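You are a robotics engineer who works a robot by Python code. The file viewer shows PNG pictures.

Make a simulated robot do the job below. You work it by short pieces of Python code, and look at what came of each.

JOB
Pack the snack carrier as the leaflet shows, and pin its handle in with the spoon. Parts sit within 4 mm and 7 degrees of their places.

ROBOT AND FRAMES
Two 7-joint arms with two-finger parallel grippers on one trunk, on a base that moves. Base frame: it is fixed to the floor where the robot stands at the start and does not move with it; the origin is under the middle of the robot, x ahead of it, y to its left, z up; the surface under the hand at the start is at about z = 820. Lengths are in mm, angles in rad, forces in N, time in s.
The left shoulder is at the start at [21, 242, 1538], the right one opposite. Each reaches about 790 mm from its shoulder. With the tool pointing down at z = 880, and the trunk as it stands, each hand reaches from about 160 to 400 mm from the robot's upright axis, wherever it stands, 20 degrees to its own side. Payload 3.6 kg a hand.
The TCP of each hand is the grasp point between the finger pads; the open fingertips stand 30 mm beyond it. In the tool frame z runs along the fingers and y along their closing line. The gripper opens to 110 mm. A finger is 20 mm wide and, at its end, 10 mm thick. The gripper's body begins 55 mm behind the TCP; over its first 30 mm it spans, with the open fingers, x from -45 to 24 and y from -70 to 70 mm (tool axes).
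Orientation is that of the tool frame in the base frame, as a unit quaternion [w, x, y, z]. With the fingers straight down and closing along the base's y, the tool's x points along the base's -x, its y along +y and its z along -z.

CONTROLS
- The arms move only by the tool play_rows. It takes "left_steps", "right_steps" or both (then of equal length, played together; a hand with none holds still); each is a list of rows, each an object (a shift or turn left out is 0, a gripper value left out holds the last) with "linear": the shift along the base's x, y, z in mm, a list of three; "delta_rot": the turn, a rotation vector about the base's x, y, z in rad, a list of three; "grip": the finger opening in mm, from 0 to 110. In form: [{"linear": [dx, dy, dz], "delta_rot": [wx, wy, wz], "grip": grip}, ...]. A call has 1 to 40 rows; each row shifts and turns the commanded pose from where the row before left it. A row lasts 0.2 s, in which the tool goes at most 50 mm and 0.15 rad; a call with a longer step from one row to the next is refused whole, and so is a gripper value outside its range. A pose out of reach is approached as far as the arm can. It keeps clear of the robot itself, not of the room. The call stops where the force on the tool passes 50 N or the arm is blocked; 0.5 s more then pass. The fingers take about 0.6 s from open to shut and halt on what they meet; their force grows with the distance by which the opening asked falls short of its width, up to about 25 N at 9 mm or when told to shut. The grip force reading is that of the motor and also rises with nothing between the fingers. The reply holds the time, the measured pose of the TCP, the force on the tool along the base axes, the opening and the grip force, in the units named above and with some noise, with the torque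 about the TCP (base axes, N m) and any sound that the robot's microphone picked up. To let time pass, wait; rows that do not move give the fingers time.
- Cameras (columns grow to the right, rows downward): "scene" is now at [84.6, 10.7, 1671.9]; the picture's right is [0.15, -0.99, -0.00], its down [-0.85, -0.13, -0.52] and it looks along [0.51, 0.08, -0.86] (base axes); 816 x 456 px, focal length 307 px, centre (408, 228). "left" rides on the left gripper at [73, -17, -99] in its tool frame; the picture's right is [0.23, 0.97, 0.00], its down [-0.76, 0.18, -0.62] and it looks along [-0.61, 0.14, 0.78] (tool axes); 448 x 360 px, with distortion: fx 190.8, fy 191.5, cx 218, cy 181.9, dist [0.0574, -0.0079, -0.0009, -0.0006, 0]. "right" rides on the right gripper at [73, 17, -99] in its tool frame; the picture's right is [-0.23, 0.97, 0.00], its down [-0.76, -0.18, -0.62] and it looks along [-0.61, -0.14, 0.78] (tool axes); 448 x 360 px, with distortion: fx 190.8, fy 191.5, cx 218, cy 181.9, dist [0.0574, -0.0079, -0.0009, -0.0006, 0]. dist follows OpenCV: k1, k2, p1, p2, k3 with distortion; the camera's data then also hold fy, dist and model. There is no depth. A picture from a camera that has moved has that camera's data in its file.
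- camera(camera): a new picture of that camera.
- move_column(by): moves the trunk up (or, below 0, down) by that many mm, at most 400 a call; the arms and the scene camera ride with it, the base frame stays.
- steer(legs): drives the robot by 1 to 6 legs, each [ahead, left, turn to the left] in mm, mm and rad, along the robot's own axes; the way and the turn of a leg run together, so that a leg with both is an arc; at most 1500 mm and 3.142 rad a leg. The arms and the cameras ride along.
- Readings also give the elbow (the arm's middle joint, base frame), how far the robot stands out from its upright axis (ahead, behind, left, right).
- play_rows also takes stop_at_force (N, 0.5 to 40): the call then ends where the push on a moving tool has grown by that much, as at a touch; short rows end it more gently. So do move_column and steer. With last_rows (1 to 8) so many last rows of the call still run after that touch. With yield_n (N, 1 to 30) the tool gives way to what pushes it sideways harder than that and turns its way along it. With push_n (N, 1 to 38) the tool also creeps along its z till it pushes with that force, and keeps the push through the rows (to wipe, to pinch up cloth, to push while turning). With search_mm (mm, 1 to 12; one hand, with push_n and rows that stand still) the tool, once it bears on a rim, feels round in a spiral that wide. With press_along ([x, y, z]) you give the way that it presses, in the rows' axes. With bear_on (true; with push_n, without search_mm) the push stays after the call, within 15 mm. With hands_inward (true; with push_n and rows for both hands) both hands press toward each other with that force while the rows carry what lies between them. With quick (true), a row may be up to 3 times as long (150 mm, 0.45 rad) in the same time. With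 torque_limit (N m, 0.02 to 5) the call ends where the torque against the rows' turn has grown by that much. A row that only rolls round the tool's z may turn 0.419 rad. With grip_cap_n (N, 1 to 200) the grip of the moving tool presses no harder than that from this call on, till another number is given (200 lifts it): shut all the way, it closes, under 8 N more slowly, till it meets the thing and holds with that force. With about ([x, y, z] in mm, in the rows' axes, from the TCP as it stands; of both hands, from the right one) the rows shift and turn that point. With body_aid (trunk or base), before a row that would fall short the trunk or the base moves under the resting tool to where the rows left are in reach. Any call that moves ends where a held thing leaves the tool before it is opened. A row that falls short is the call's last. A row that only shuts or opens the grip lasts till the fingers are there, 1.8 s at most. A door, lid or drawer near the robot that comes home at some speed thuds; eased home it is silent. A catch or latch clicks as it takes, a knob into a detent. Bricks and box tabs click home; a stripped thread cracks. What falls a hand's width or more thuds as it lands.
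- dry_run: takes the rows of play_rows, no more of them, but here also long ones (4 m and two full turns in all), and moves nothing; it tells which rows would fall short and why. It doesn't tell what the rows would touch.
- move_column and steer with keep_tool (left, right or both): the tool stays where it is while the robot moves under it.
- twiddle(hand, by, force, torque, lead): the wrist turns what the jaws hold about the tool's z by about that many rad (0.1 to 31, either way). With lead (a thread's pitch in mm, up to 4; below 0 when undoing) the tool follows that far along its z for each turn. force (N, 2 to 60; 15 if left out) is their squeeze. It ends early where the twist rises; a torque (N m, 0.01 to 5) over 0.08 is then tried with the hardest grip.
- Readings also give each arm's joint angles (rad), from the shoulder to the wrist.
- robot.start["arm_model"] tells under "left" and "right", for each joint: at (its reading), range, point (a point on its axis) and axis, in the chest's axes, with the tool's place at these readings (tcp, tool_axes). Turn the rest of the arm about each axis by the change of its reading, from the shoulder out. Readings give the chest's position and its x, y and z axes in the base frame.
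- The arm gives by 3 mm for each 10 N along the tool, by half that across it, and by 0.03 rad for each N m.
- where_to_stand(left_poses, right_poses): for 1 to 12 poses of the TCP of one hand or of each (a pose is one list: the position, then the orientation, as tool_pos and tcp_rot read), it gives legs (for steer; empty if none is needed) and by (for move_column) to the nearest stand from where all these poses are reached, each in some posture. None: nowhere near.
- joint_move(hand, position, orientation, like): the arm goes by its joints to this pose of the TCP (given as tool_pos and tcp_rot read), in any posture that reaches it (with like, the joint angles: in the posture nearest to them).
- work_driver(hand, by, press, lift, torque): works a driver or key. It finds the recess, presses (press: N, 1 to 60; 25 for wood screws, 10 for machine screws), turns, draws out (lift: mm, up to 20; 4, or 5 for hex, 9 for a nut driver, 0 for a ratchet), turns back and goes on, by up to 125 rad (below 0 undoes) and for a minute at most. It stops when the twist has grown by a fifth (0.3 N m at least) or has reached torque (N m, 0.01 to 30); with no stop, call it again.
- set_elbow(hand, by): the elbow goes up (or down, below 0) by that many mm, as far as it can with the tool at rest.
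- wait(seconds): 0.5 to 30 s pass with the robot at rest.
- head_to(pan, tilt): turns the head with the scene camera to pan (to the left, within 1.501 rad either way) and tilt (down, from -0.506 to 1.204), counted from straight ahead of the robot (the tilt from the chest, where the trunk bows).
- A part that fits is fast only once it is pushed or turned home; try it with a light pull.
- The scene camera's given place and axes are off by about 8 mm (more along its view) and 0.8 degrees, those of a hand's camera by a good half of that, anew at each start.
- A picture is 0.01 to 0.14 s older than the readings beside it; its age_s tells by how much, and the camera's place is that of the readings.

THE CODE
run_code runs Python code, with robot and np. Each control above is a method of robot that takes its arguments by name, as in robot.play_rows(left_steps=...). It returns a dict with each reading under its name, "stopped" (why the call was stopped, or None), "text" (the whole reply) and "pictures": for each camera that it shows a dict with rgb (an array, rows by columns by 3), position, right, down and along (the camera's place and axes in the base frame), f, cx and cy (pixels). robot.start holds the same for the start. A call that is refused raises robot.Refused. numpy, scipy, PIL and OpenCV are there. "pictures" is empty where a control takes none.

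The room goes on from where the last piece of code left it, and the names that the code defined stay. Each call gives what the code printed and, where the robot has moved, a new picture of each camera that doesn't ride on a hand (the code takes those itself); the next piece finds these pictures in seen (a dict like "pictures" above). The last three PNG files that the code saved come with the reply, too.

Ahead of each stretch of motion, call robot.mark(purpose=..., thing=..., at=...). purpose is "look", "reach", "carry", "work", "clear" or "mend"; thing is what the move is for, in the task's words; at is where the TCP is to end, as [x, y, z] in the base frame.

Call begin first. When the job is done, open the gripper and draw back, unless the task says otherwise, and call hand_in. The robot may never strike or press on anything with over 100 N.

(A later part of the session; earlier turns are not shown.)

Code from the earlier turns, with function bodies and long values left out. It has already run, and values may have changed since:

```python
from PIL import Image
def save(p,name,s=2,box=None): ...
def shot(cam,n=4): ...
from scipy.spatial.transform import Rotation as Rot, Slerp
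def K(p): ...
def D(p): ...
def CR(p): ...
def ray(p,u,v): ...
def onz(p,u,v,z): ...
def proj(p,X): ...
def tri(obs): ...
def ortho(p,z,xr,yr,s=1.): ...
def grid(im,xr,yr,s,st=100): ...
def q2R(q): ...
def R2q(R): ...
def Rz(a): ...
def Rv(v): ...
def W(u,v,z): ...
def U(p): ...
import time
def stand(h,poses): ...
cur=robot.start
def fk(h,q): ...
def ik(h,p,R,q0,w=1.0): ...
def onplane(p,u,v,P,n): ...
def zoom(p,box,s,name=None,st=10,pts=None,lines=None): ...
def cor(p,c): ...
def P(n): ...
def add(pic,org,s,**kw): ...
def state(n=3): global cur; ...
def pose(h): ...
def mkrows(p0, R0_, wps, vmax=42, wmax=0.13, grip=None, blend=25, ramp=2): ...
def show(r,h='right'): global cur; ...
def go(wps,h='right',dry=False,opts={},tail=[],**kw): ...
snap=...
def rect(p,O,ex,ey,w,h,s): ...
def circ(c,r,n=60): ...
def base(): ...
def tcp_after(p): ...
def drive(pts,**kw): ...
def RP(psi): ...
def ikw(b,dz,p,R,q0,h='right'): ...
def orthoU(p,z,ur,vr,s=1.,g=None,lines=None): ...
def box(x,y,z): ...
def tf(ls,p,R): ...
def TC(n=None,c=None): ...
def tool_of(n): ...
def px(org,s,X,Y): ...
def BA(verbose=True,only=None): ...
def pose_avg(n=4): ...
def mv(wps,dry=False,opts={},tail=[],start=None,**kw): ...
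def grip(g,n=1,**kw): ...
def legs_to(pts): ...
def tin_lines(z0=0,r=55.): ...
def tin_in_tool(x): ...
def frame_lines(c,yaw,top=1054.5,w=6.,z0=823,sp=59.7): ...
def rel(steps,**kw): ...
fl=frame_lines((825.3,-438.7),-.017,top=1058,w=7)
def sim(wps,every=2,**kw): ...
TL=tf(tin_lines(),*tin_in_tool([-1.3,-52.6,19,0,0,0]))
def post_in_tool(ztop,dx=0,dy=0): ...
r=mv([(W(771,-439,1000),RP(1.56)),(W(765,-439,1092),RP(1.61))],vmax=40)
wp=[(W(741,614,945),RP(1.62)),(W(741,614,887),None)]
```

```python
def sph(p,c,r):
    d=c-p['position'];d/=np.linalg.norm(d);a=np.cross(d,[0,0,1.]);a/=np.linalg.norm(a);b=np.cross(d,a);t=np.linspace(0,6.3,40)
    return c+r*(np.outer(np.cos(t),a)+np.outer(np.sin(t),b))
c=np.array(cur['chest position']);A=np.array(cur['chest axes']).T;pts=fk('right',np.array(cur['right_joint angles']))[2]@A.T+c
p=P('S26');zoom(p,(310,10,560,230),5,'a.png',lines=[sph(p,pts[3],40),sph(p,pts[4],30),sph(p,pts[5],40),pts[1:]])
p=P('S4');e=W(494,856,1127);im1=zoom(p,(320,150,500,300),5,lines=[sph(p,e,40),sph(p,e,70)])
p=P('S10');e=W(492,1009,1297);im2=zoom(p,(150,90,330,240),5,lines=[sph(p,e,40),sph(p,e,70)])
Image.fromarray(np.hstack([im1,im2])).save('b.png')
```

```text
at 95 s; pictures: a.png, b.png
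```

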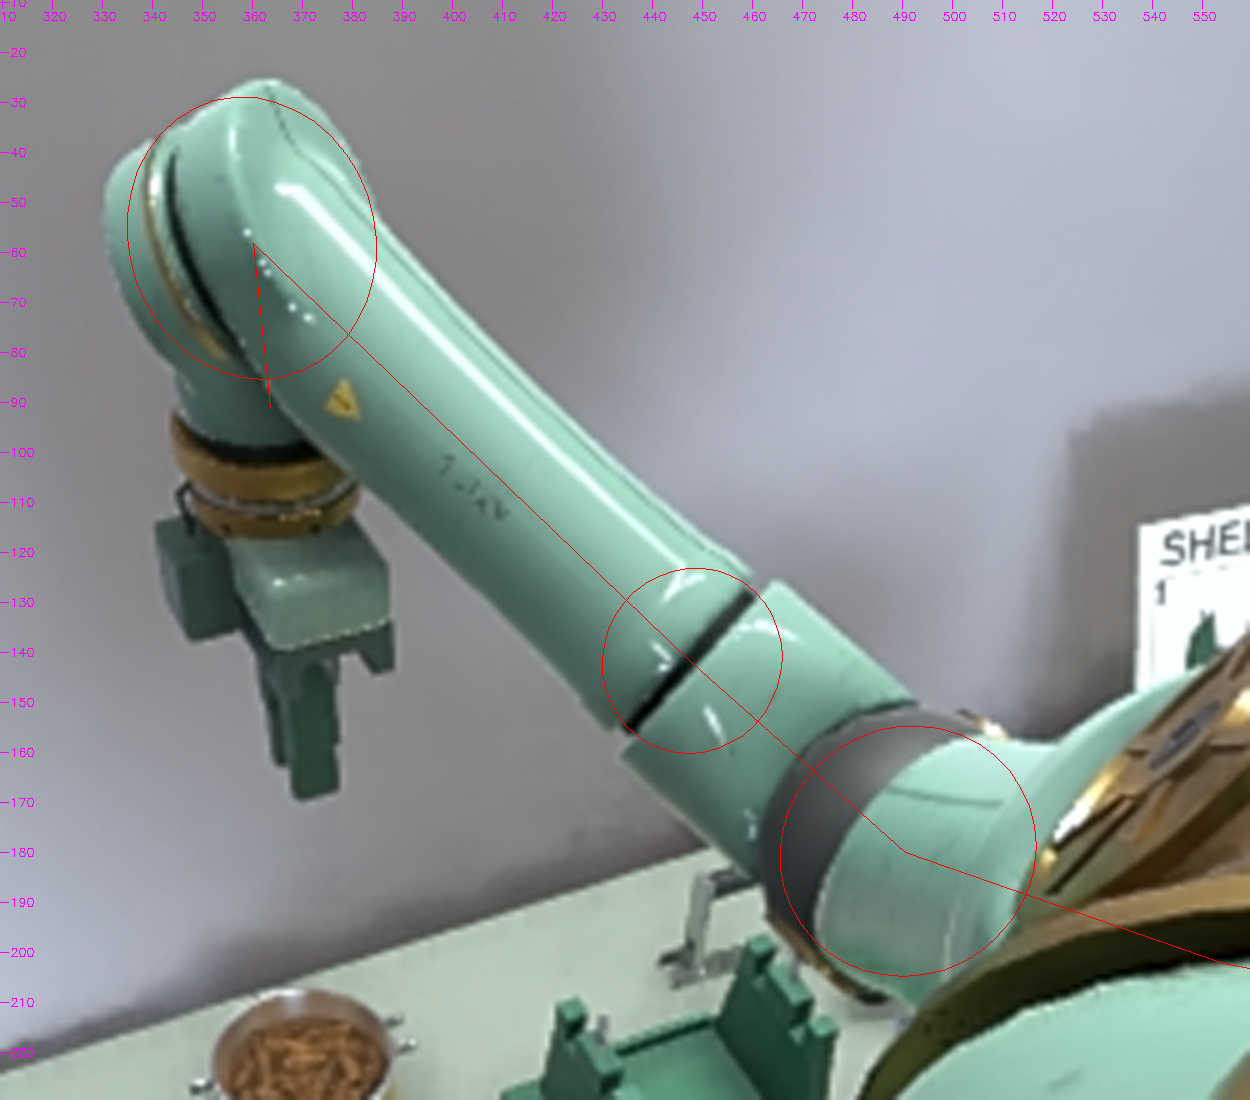

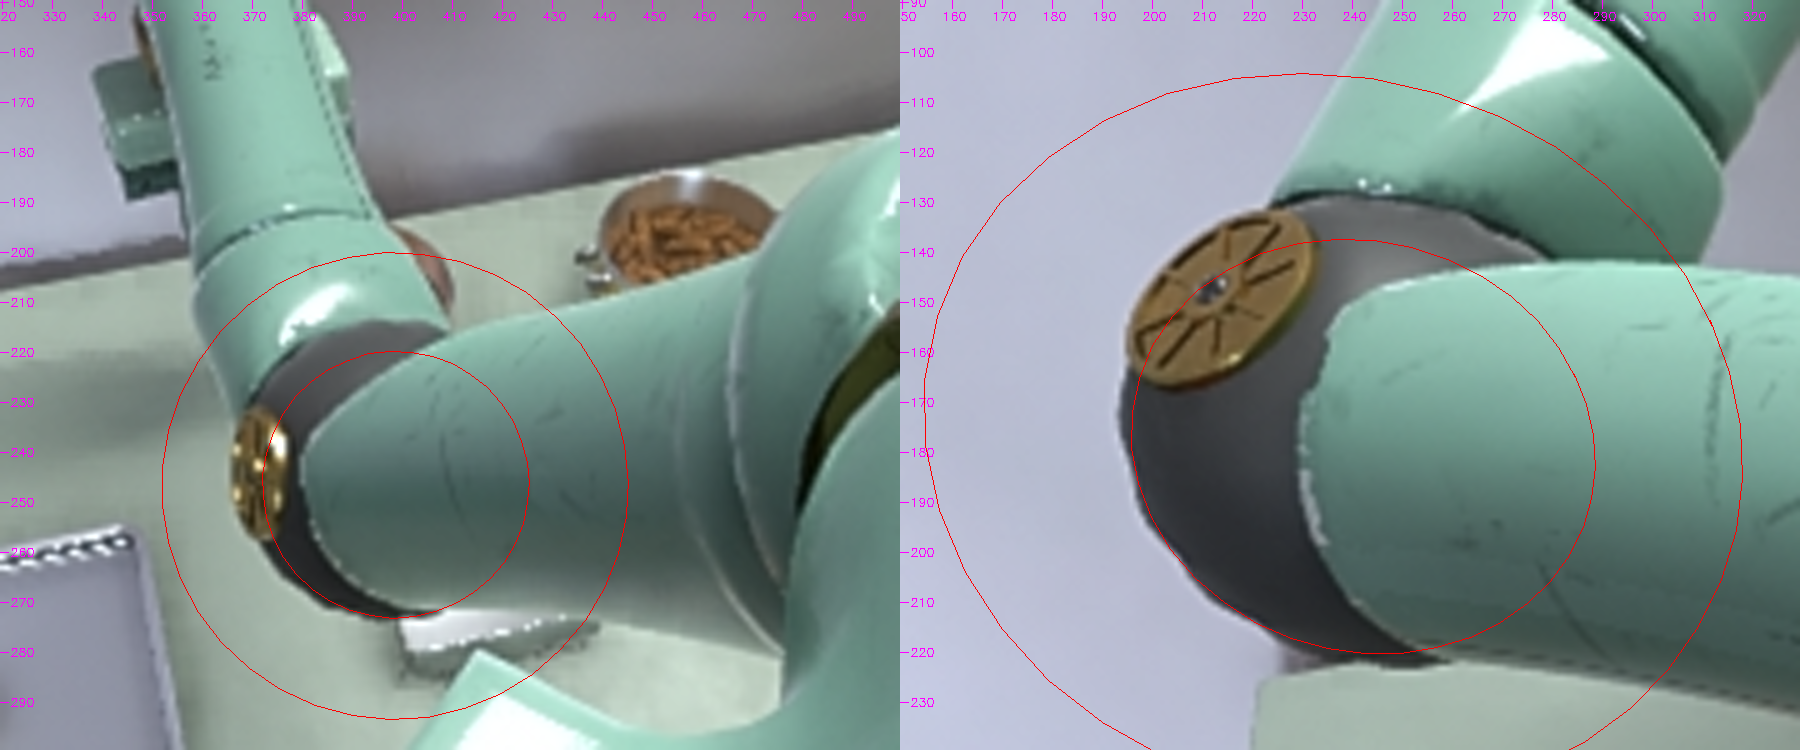

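```python
r=mv([(W(740.4,613.6,918),RP(1.60))],vmax=36,start=tool_of('R26'))
snap('R27','right',6);print(U(tool_of('R27')[0]))
Image.fromarray(orthoU(P('R27'),868,(720,870),(530,690),5,20)).save('a.png')
```

```text
stop None t 97.0 | tcp(uv) [741.  615.2 918.6] rot [0.002 0.002 1.605] F [ 0.2 -0.2 -0.5] M [0.02 0.01 0.01] w 14.1 0.2 
 q [0.48, 0.19, 0.562, 0.955, 2.512, 1.731, 1.023] elbow [ 451.  611. 1179.]
  > right joints allow a turn about the tool's z of: [2.094, -4.189]
[739.862 616.329 919.734]
at 97 s; pictures: scene, a.png
```

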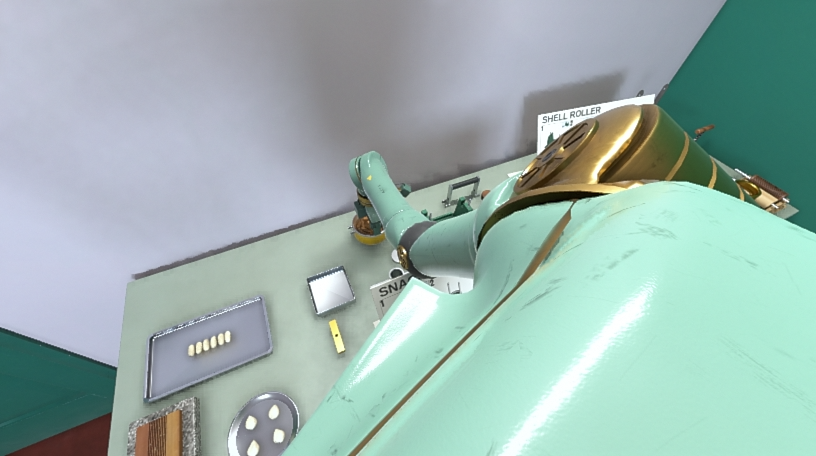

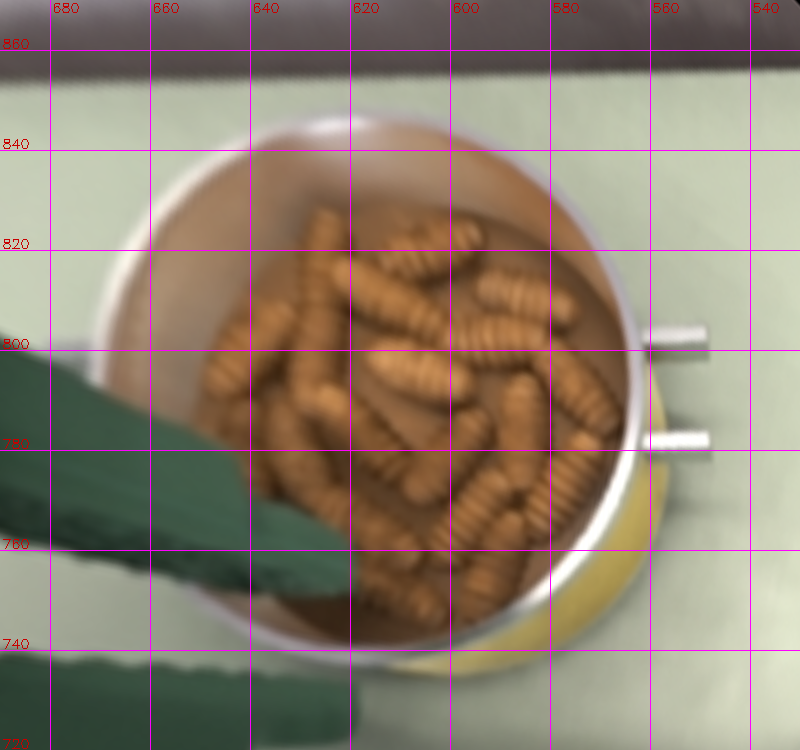

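```python
r=rel([(-.3,-1.4,-11,-.008),(0,0,-11),(0,0,-10)],stop_at_force=3)
snap('R28','right',4);print(U(tool_of('R28')[0]))
zoom(TC('R28'),(60,55,270,240),4,'a.png',lines=TL);
```

```text
stop stopped in row 3 (right hand): the force on the tool changed by as much as was asked; the commanded pose now lies on the row's line, as far along as the tool got t 99.1 | tcp(uv) [740.8 612.  886. ] rot [0.003 0.004 1.593] F [1.  0.1 1.8] M [-0.01  0.   -0.03] w 14.0 0.1 
 q [0.552, 0.19, 0.679, 0.744, 2.489, 1.52, 1.072] elbow [ 467.  618. 1191.]
  > right joints allow a turn about the tool's z of: [2.094, -4.189]
  > stopped in row 3 (right hand): the force on the tool changed by as much as was asked; the commanded pose now lies on the row's line, as far along as the tool got
[740.687 611.919 887.522]
at 99 s; pictures: scene, a.png
```

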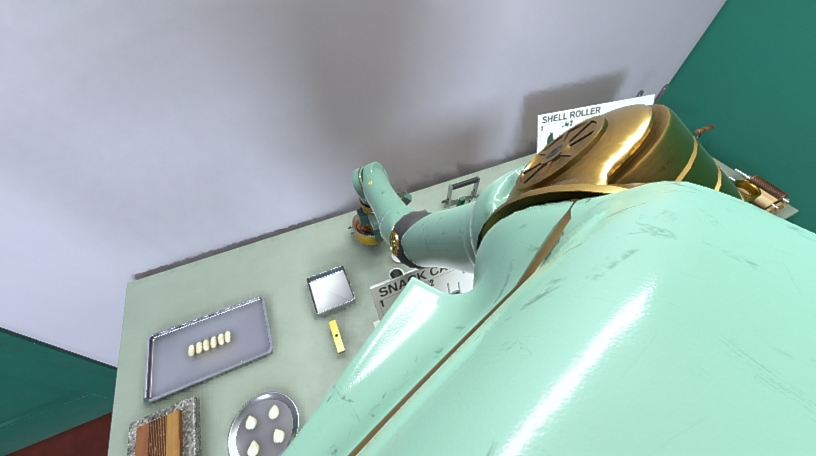

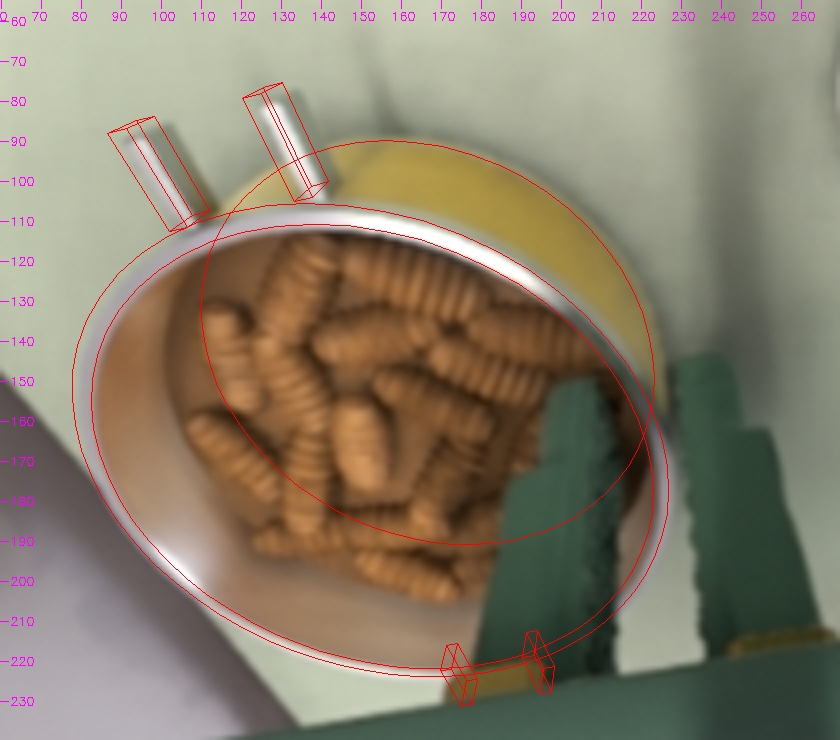

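```python
r=robot.play_rows(right_steps=[dict(grip=0),dict(grip=0)]);show(r)
assert 3<r['right_width']<6 and r['right_finger_force']>20
robot.mark(purpose='carry',thing='yellow tin',at=W(772,-439,980).round().tolist())
r=mv([(W(728,612,1185),RP(1.545))],vmax=40)
assert r['stopped'] is None and r['right_elbow'][2]>1165
drive([(-5,385,.6),(150,-278,.6)])
time.sleep(.6)
snap('R29','right',6);snap('S29','scene',4);print(U(tool_of('R29')[0]))
fl=frame_lines((824.6,-438),-.017,top=1057,w=7)
zoom(P('R29'),(60,30,270,240),5,'a.png',lines=fl+tf(TL,*tool_of('R29')));
```

```text
stop None t 100.0 | tcp(uv) [740.7 612.6 886.2] rot [0.002 0.002 1.595] F [0.6 1.7 1.3] M [-0.06 -0.08  0.07] w 4.4 24.6 
 q [0.552, 0.19, 0.679, 0.745, 2.489, 1.524, 1.068] elbow [ 467.  618. 1191.]
  > left_mean force: [0.23, -0.13, 0.27]
  > right_mean force: [-0.05, 0.38, 1.68]
  > right joints allow a turn about the tool's z of: [2.094, -4.189]
stop None t 102.3 | tcp(uv) [ 729.5  611.7 1186.4] rot [-0.002  0.007  1.548] F [ 0.3  1.1 -1.7] M [ 0.03  0.12 -0.03] w 4.4 25.3 
 q [0.478, 0.82, -0.045, 1.67, 2.677, 2.896, 0.965] elbow [ 506.  465. 1259.]
  > right joints allow a turn about the tool's z of: [1.92, -4.014]
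stop None t 111.1 | tcp(uv) [ 768.  -432.8 1185.6] rot [-0.002  0.005  1.573] F [ 0.6 -0.3 -2.5] M [-0.    0.13  0.03] w 4.2 24.8 
 q [0.48, 0.82, -0.045, 1.669, 2.677, 2.892, 0.967] elbow [ 546. -585. 1258.]
base (array([ 154.048, -288.961,    0.614]), array([ 173.227, -289.163, 1438.5  ,    0.612])) [475.0, 309.0, 610.0, 549.0]
[ 767.427 -433.198 1186.312]
at 111 s; pictures: scene, a.png
```

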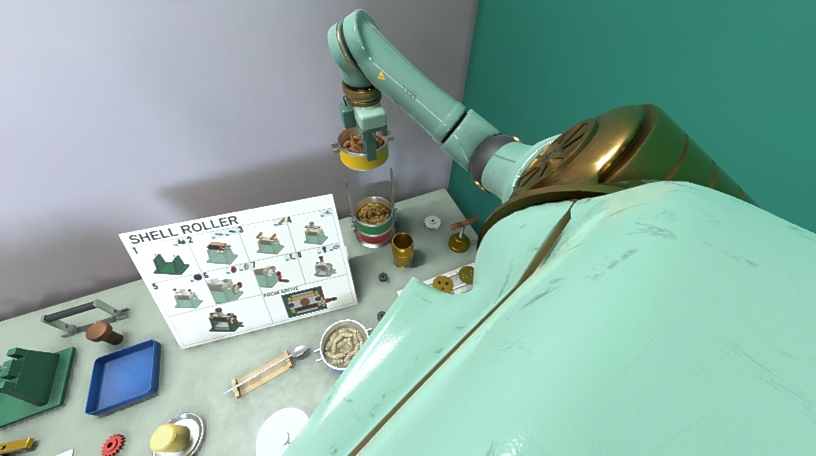

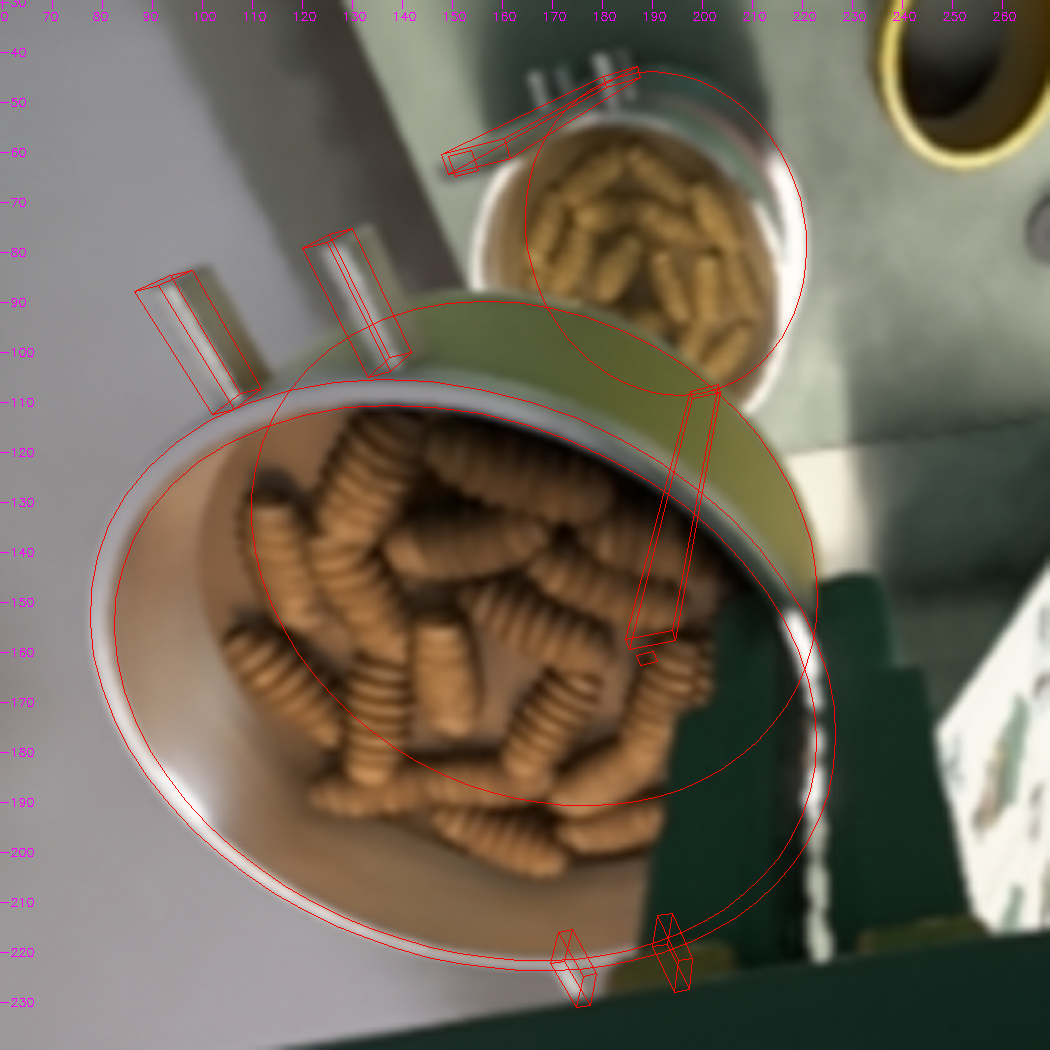

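```python
def est(n):
    a,b=tool_of(n),pose('right');return (a[0]+b[0])/2,Rot.from_matrix([a[1],b[1]]).mean().as_matrix()
r=mv([(W(772.4,-438.8,1135),RP(1.57)),(W(772.4,-438.8,1096),None)],vmax=18,blend=6,ramp=1,start=est('R29'))
snap('R30','right',6);print(U(tool_of('R30')[0]))
zoom(TC('R30'),(70,40,220,130),8,'a.png',lines=post_in_tool(est('R30')[0][2]-1057,dx=.5,dy=1));
```

```text
stop None t 112.8 | tcp(uv) [ 771.  -439.1 1097.2] rot [-0.002  0.005  1.573] F [-0.6 -0.1 -2. ] M [ 0.01  0.09 -0.02] w 4.2 24.7 
 q [0.354, 0.56, 0.159, 1.555, 2.569, 2.602, 0.956] elbow [ 510. -543. 1203.]
  > right joints allow a turn about the tool's z of: [2.618, -4.189]
[ 770.548 -438.262 1097.313]
at 113 s; pictures: scene, a.png
```

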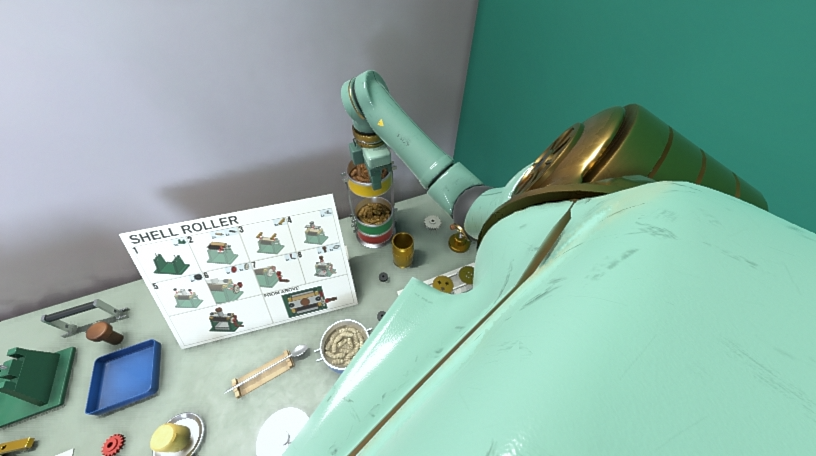

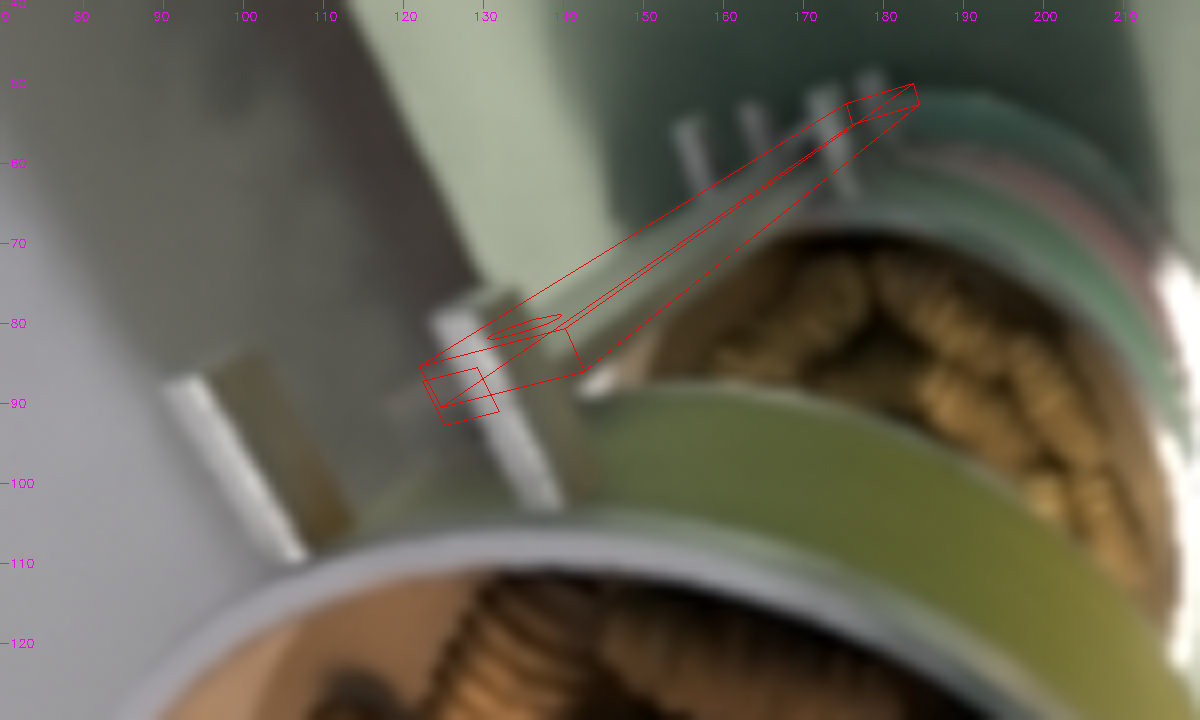

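```python
r=rel([(2.3,.3,-3)]+[(0,0,-9.8)]*12,stop_at_force=3.5)
snap('R31','right',6);snap('S31','scene',4);print(U(tool_of('R31')[0]))
Image.fromarray(np.hstack([zoom(P('R31'),(40,40,270,240),4),zoom(P('S31'),(330,160,420,260),8)])).save('a.png')
```

```text
stop stopped in row 13 (right hand): the force on the tool changed by as much as was asked; the commanded pose now lies on the row's line, as far along as the tool got t 118.4 | tcp(uv) [ 774.6 -437.4  982.6] rot [-0.005 -0.002  1.571] F [-0.1  0.5 -1.3] M [ 0.05  0.04 -0.01] w 4.3 25.0 
 q [0.389, 0.246, 0.447, 1.25, 2.478, 2.075, 0.981] elbow [ 478. -465. 1167.]
  > right joints allow a turn about the tool's z of: [2.269, -4.189]
  > stopped in row 13 (right hand): the force on the tool changed by as much as was asked; the commanded pose now lies on the row's line, as far along as the tool got
[ 774.106 -436.687  981.735]
at 118 s; pictures: scene, a.png
```

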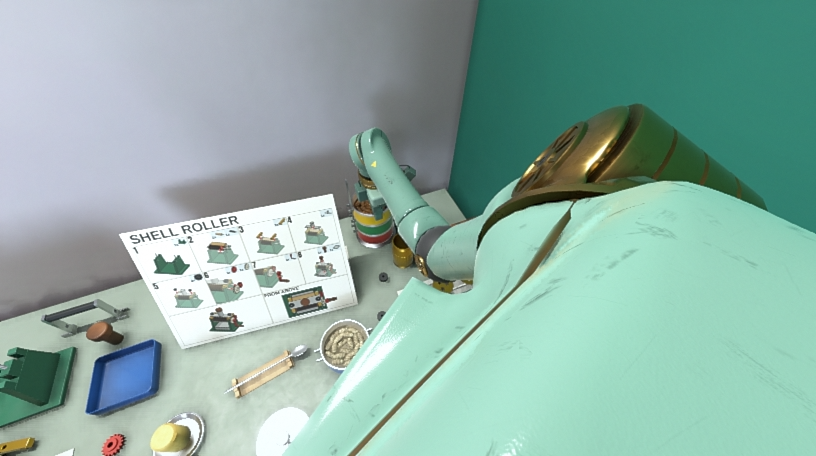

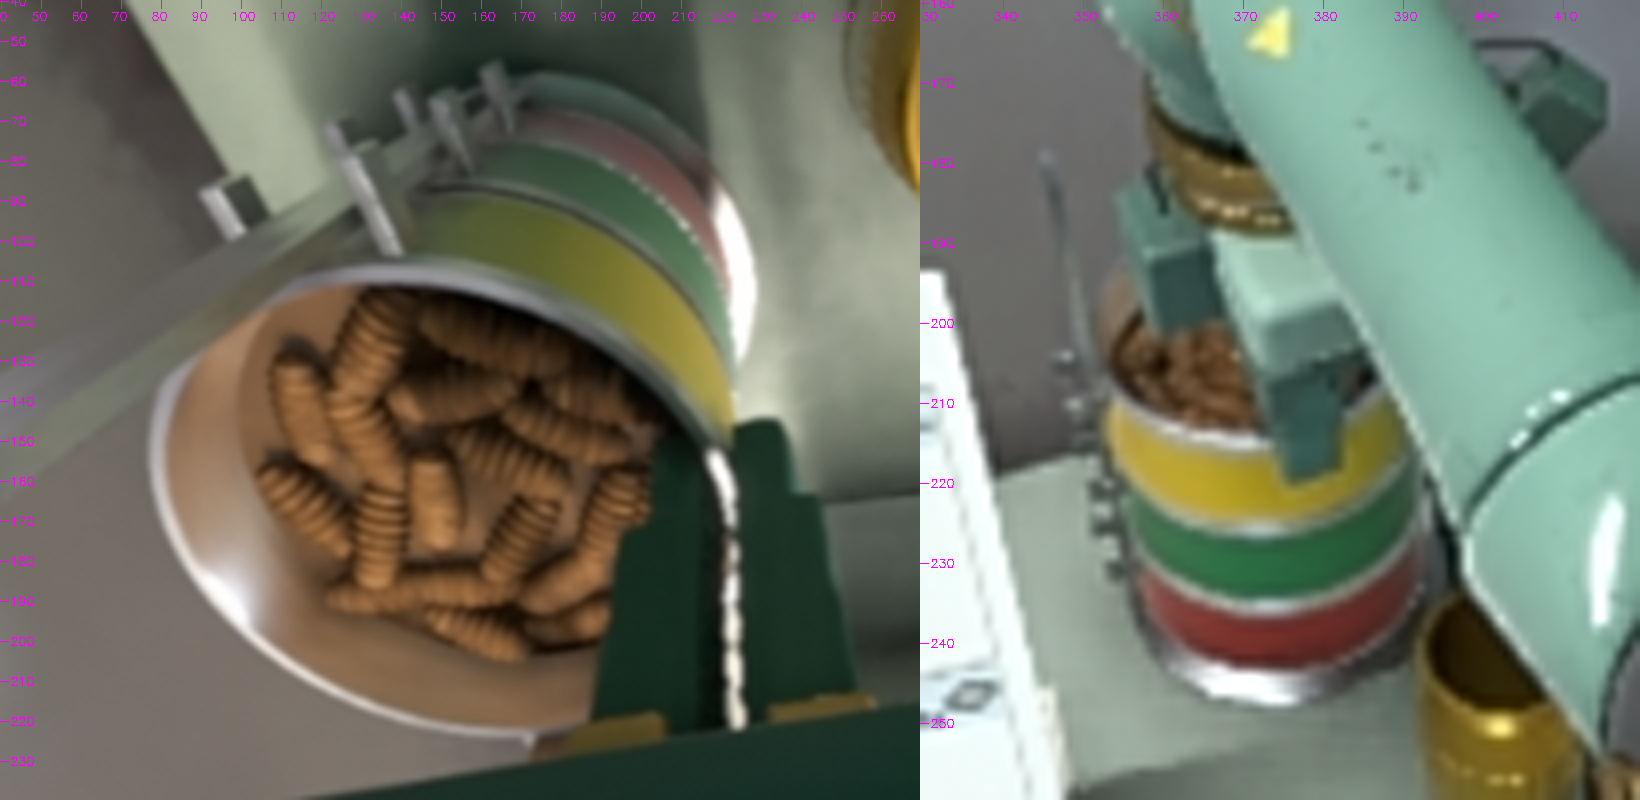

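```python
r=rel([(-1.8,-2.2,0),(0,0,-1.5),(0,0,-1.5),(0,0,-1)],stop_at_force=3.5)
snap('R32','right',6);snap('S32','scene',4);print(U(tool_of('R32')[0]))
Image.fromarray(np.hstack([zoom(P(n),(100,50,240,160),6) for n in('R31','R32')])).save('a.png')
```

```text
stop stopped in row 3 (right hand): the force on the tool changed by as much as was asked; the commanded pose now lies on the row's line, as far along as the tool got t 119.6 | tcp(uv) [ 772.2 -440.   979.9] rot [-0.005 -0.002  1.571] F [ 0.6 -0.1 -1.2] M [0.01 0.01 0.03] w 4.3 25.1 
 q [0.38, 0.246, 0.45, 1.26, 2.48, 2.079, 0.974] elbow [ 475. -469. 1168.]
  > right joints allow a turn about the tool's z of: [2.269, -4.189]
  > stopped in row 3 (right hand): the force on the tool changed by as much as was asked; the commanded pose now lies on the row's line, as far along as the tool got
[ 772.396 -439.521  981.212]
at 120 s; pictures: scene, a.png
```

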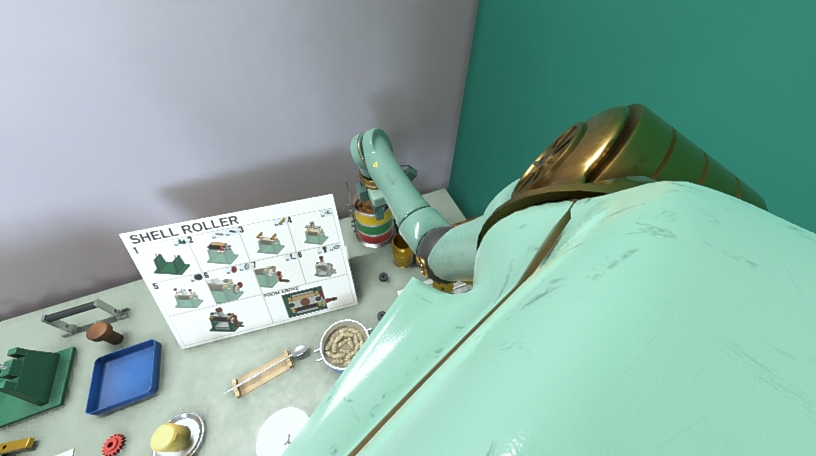

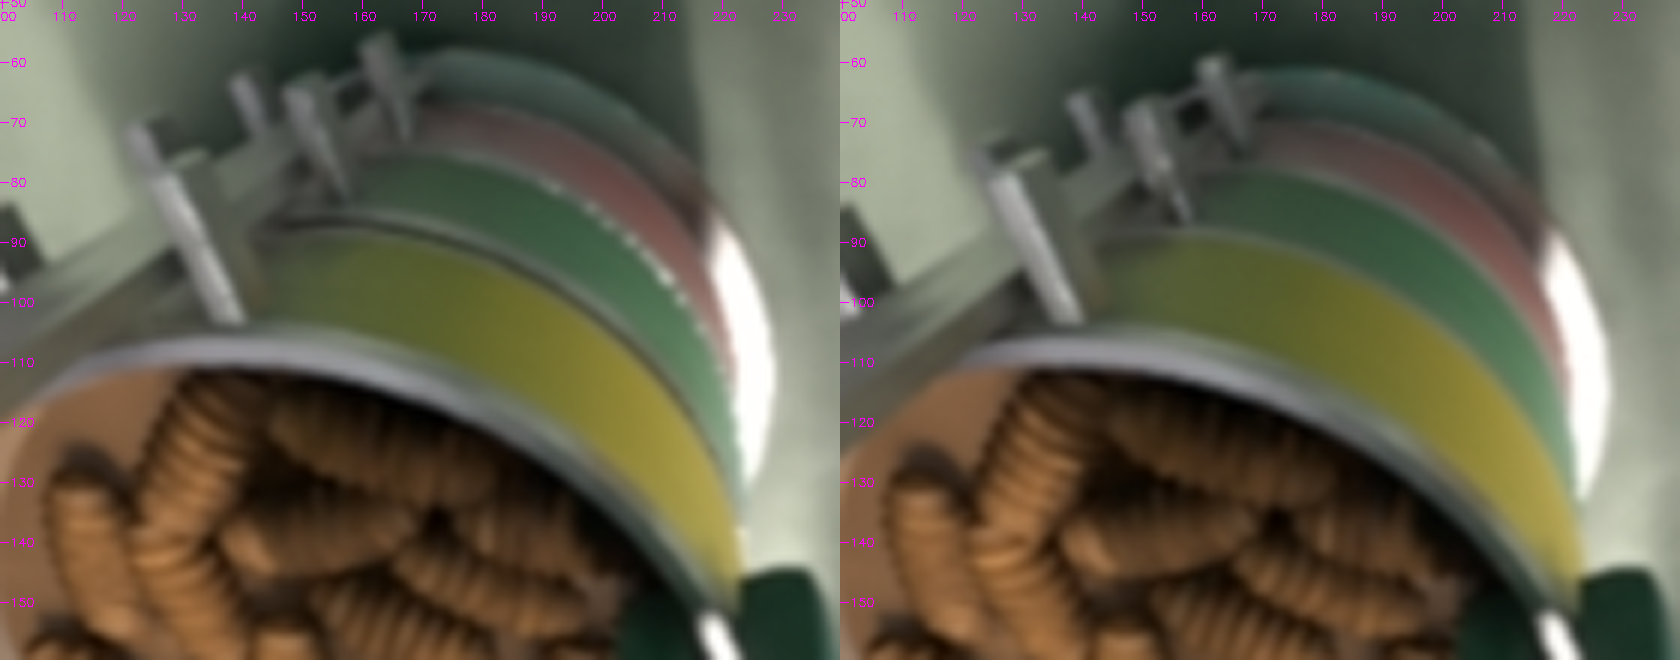

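```python
robot.mark(purpose='clear',thing='yellow tin',at=W(770,-440,1025).round().tolist())
r=rel([(0,0,0,None,14)])
robot.mark(purpose='reach',thing='blue tin',at=W(459,-268,887).round().tolist())
r=mv([(W(772,-440,1035),RP(1.57)),(W(650,-425,1010),RP(1.575)),(W(459.4,-267.5,922),RP(1.586))],vmax=40,blend=22)
snap('R33','right',6);snap('S33','scene',6);print(U(tool_of('R33')[0]))
Image.fromarray(np.hstack([orthoU(P('R33'),868,(430,590),(-350,-190),5,20),zoom(P('S33'),(330,160,420,260),8)])).save('a.png')
```

```text
stop None t 120.1 | tcp(uv) [ 772.1 -440.4  979.8] rot [-0.    -0.002  1.571] F [0.1 0.5 0.5] M [-0.02  0.01 -0.02] w 14.0 0.1 
 q [0.38, 0.248, 0.452, 1.258, 2.48, 2.08, 0.972] elbow [ 477. -468. 1169.]
  > left_mean force: [-0.23, 0.14, -0.14]
  > right_mean force: [-0.26, -0.01, 0.03]
  > right joints allow a turn about the tool's z of: [2.269, -4.189]
stop None t 124.2 | tcp(uv) [ 459.8 -267.   922.6] rot [-0.002 -0.002  1.581] F [ 0.1  0.8 -0.6] M [-0.02 -0.01  0.03] w 14.0 0.0 
 q [-0.244, -0.058, -0.248, 1.85, 2.372, 1.963, 1.751] elbow [ 258. -479. 1130.]
  > right joints allow a turn about the tool's z of: [0.0, -5.236]
[ 459.235 -266.28   921.64 ]
at 124 s; pictures: scene, a.png
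```

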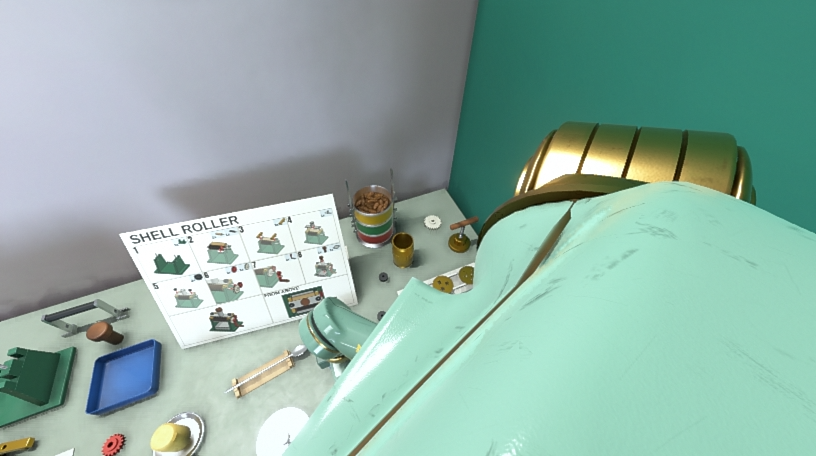

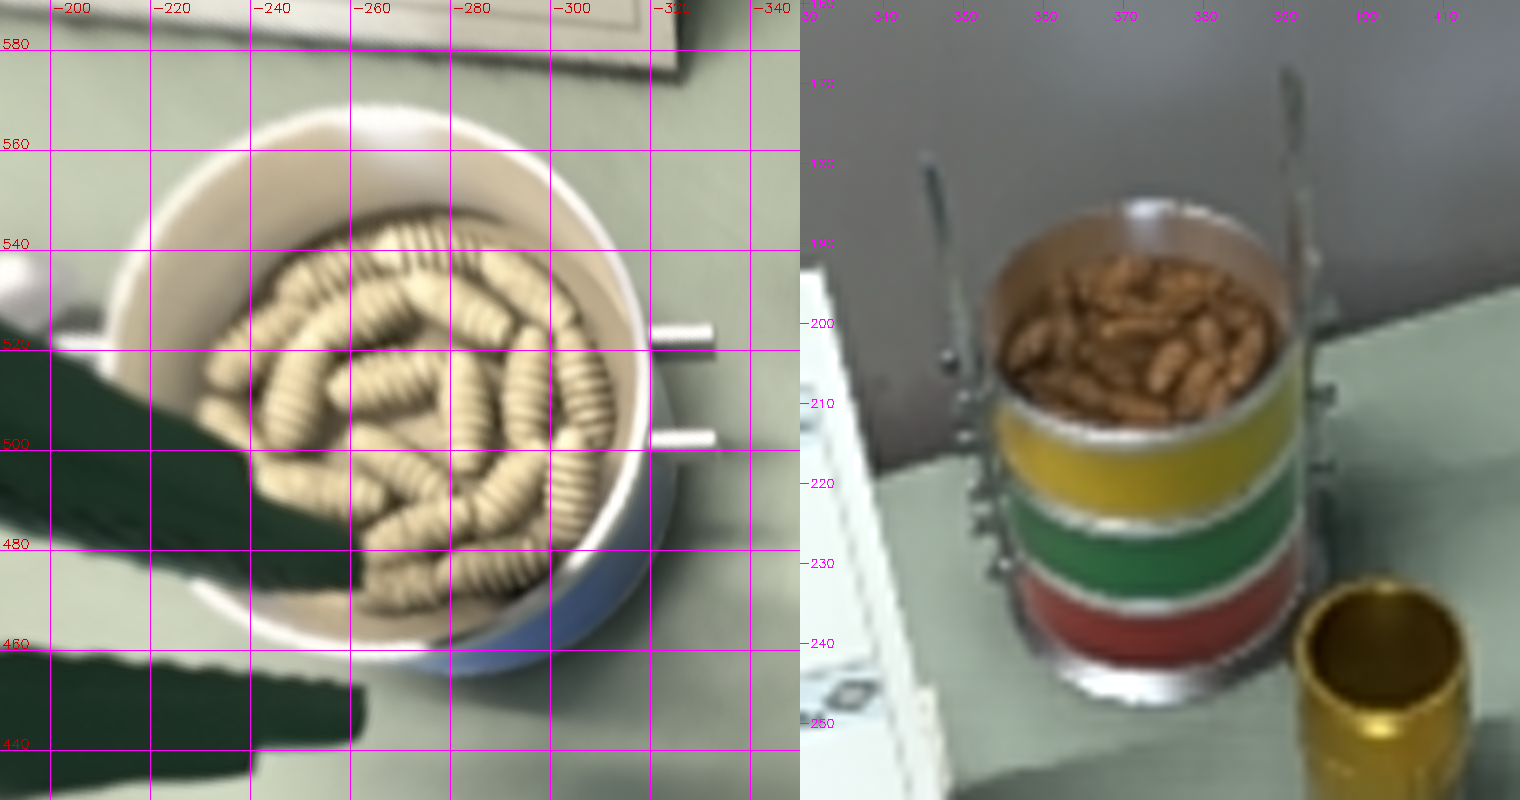

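```python
r=rel([(0,.2,-12,.008),(0,0,-12),(0,0,-10.5)],stop_at_force=3)
snap('R34','right',3)
r=robot.play_rows(right_steps=[dict(grip=0),dict(grip=0)]);show(r)
assert 3<r['right_width']<6 and r['right_finger_force']>20
robot.mark(purpose='carry',thing='blue tin',at=W(772,-439,1025).round().tolist())
p,R=pose('right')
r=mv([(p+W(3,0,70),R),(W(640,-439,1140),RP(1.57)),(W(772.4,-439.3,1146),RP(1.565)),(W(772.4,-439.3,1128),None)],vmax=38,blend=16)
snap('R35','right',6);snap('S35','scene',4);print(U(tool_of('R35')[0]))
zoom(TC('R35'),(60,30,270,240),6,'a.png',lines=TL+post_in_tool(est('R35')[0][2]-1057));
```

```text
stop stopped in row 3 (right hand): the force on the tool changed by as much as was asked; the commanded pose now lies on the row's line, as far along as the tool got t 126.5 | tcp(uv) [ 459.3 -267.9  886.8] rot [-0.002 -0.002  1.589] F [ 1.2 -0.1  0.2] M [0.05 0.02 0.03] w 14.0 0.1 
 q [-0.23, -0.038, -0.251, 1.721, 2.475, 1.801, 1.845] elbow [ 269. -480. 1128.]
  > right joints allow a turn about the tool's z of: [0.0, -5.236]
  > stopped in row 3 (right hand): the force on the tool changed by as much as was asked; the commanded pose now lies on the row's line, as far along as the tool got
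stop None t 127.2 | tcp(uv) [ 459.6 -267.8  887.2] rot [0.    0.    1.589] F [-0.7 -0.   0.9] M [ 0.04 -0.03  0.01] w 3.9 24.8 
 q [-0.229, -0.037, -0.251, 1.723, 2.475, 1.805, 1.843] elbow [ 269. -480. 1128.]
  > left_mean force: [-0.03, -0.09, 0.09]
  > right_mean force: [-0.35, -0.14, 0.25]
  > right joints allow a turn about the tool's z of: [0.0, -5.236]
stop None t 131.5 | tcp(uv) [ 771.5 -441.1 1130.2] rot [0.    0.004 1.573] F [ 0.3  0.3 -2.4] M [-0.03  0.13 -0.03] w 3.9 25.1 
 q [0.384, 0.686, 0.068, 1.592, 2.688, 2.663, 1.016] elbow [ 525. -568. 1222.]
  > right joints allow a turn about the tool's z of: [2.269, -4.014]
[ 770.584 -440.583 1129.935]
at 132 s; pictures: scene, a.png
```

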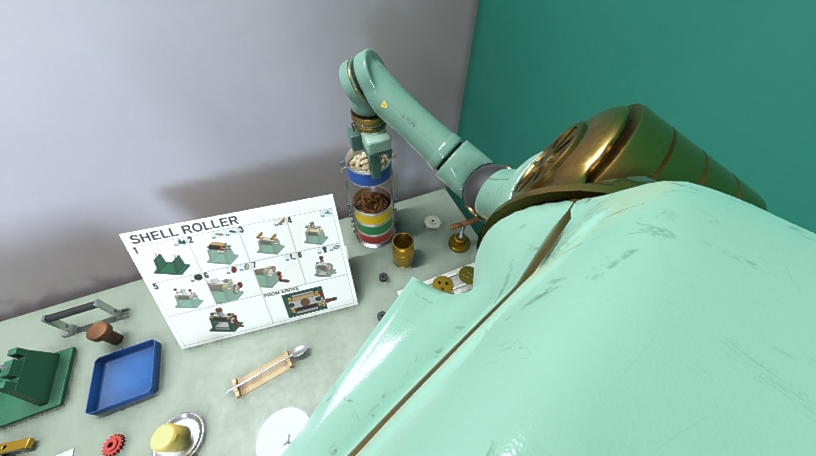

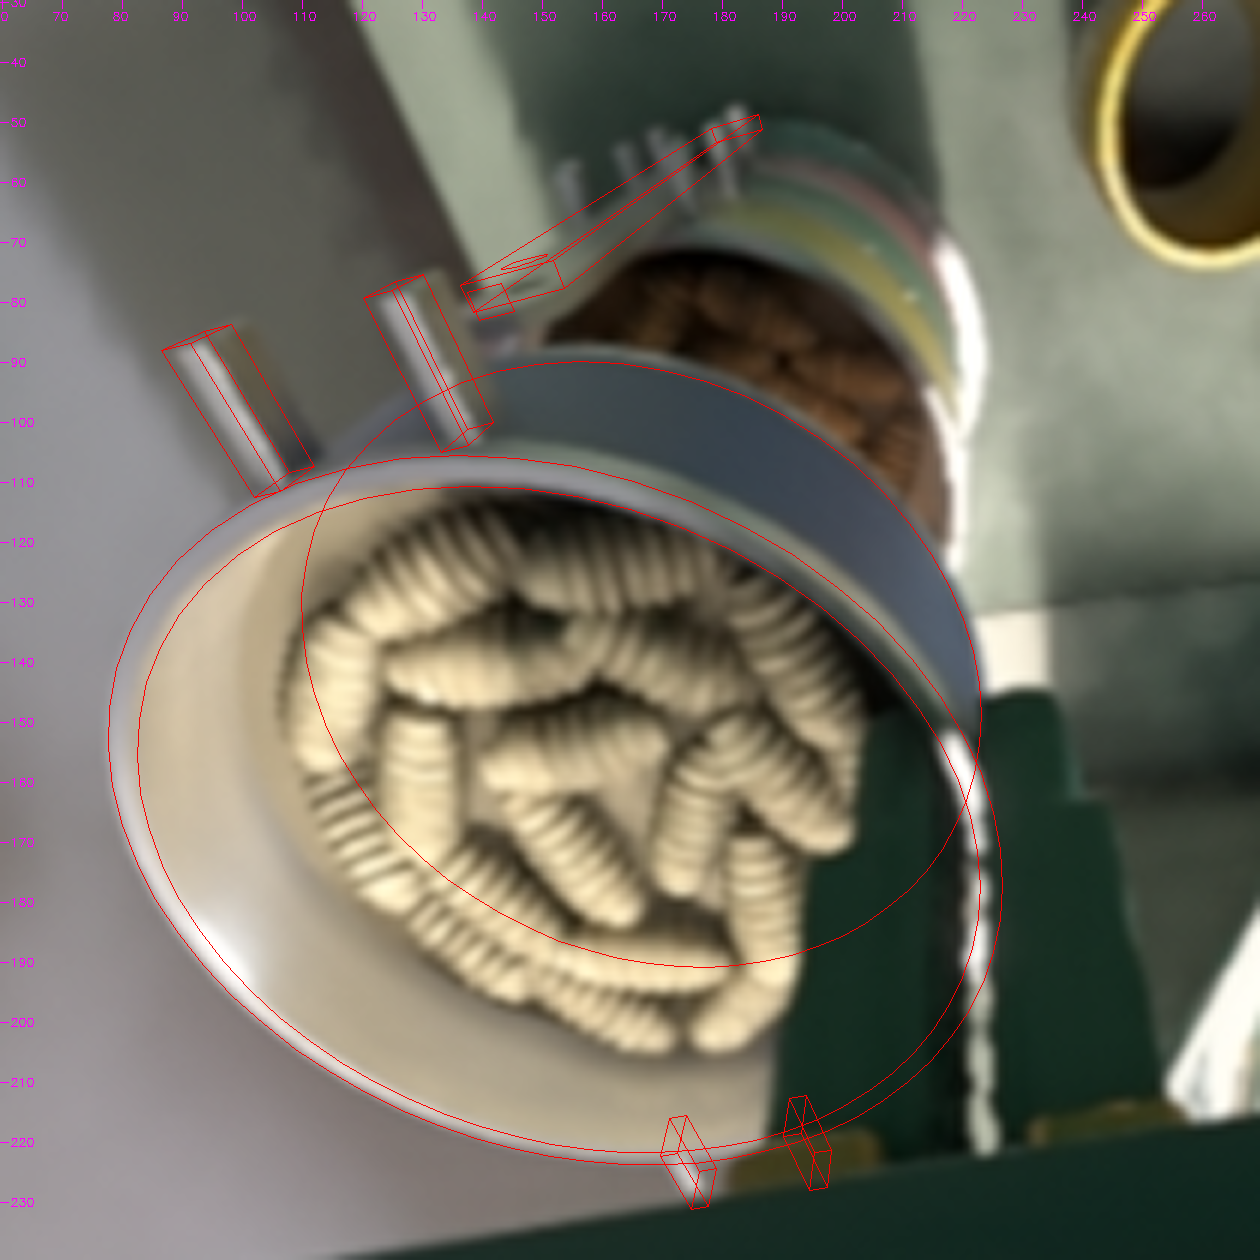

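```python
r=rel([(1.4,2.8,-4,-.011)]+[(0,0,-9.5)]*11,stop_at_force=3.5)
snap('R36','right',6);snap('S36','scene',4);print(U(tool_of('R36')[0]))
Image.fromarray(np.hstack([zoom(P('R36'),(40,40,270,240),4),zoom(P('S36'),(330,160,420,260),8)])).save('a.png')
```

```text
stop stopped in row 12 (right hand): the force on the tool changed by as much as was asked; the commanded pose now lies on the row's line, as far along as the tool got t 136.3 | tcp(uv) [ 773.4 -435.1 1028. ] rot [0.    0.004 1.558] F [ 0.1 -1.3 -2.8] M [-0.06  0.15 -0.13] w 3.9 25.4 
 q [0.361, 0.361, 0.309, 1.391, 2.505, 2.318, 0.977] elbow [ 489. -496. 1177.]
  > right joints allow a turn about the tool's z of: [2.443, -4.189]
  > stopped in row 12 (right hand): the force on the tool changed by as much as was asked; the commanded pose now lies on the row's line, as far along as the tool got
[ 772.403 -435.115 1029.85 ]
at 136 s; pictures: scene, a.png
```

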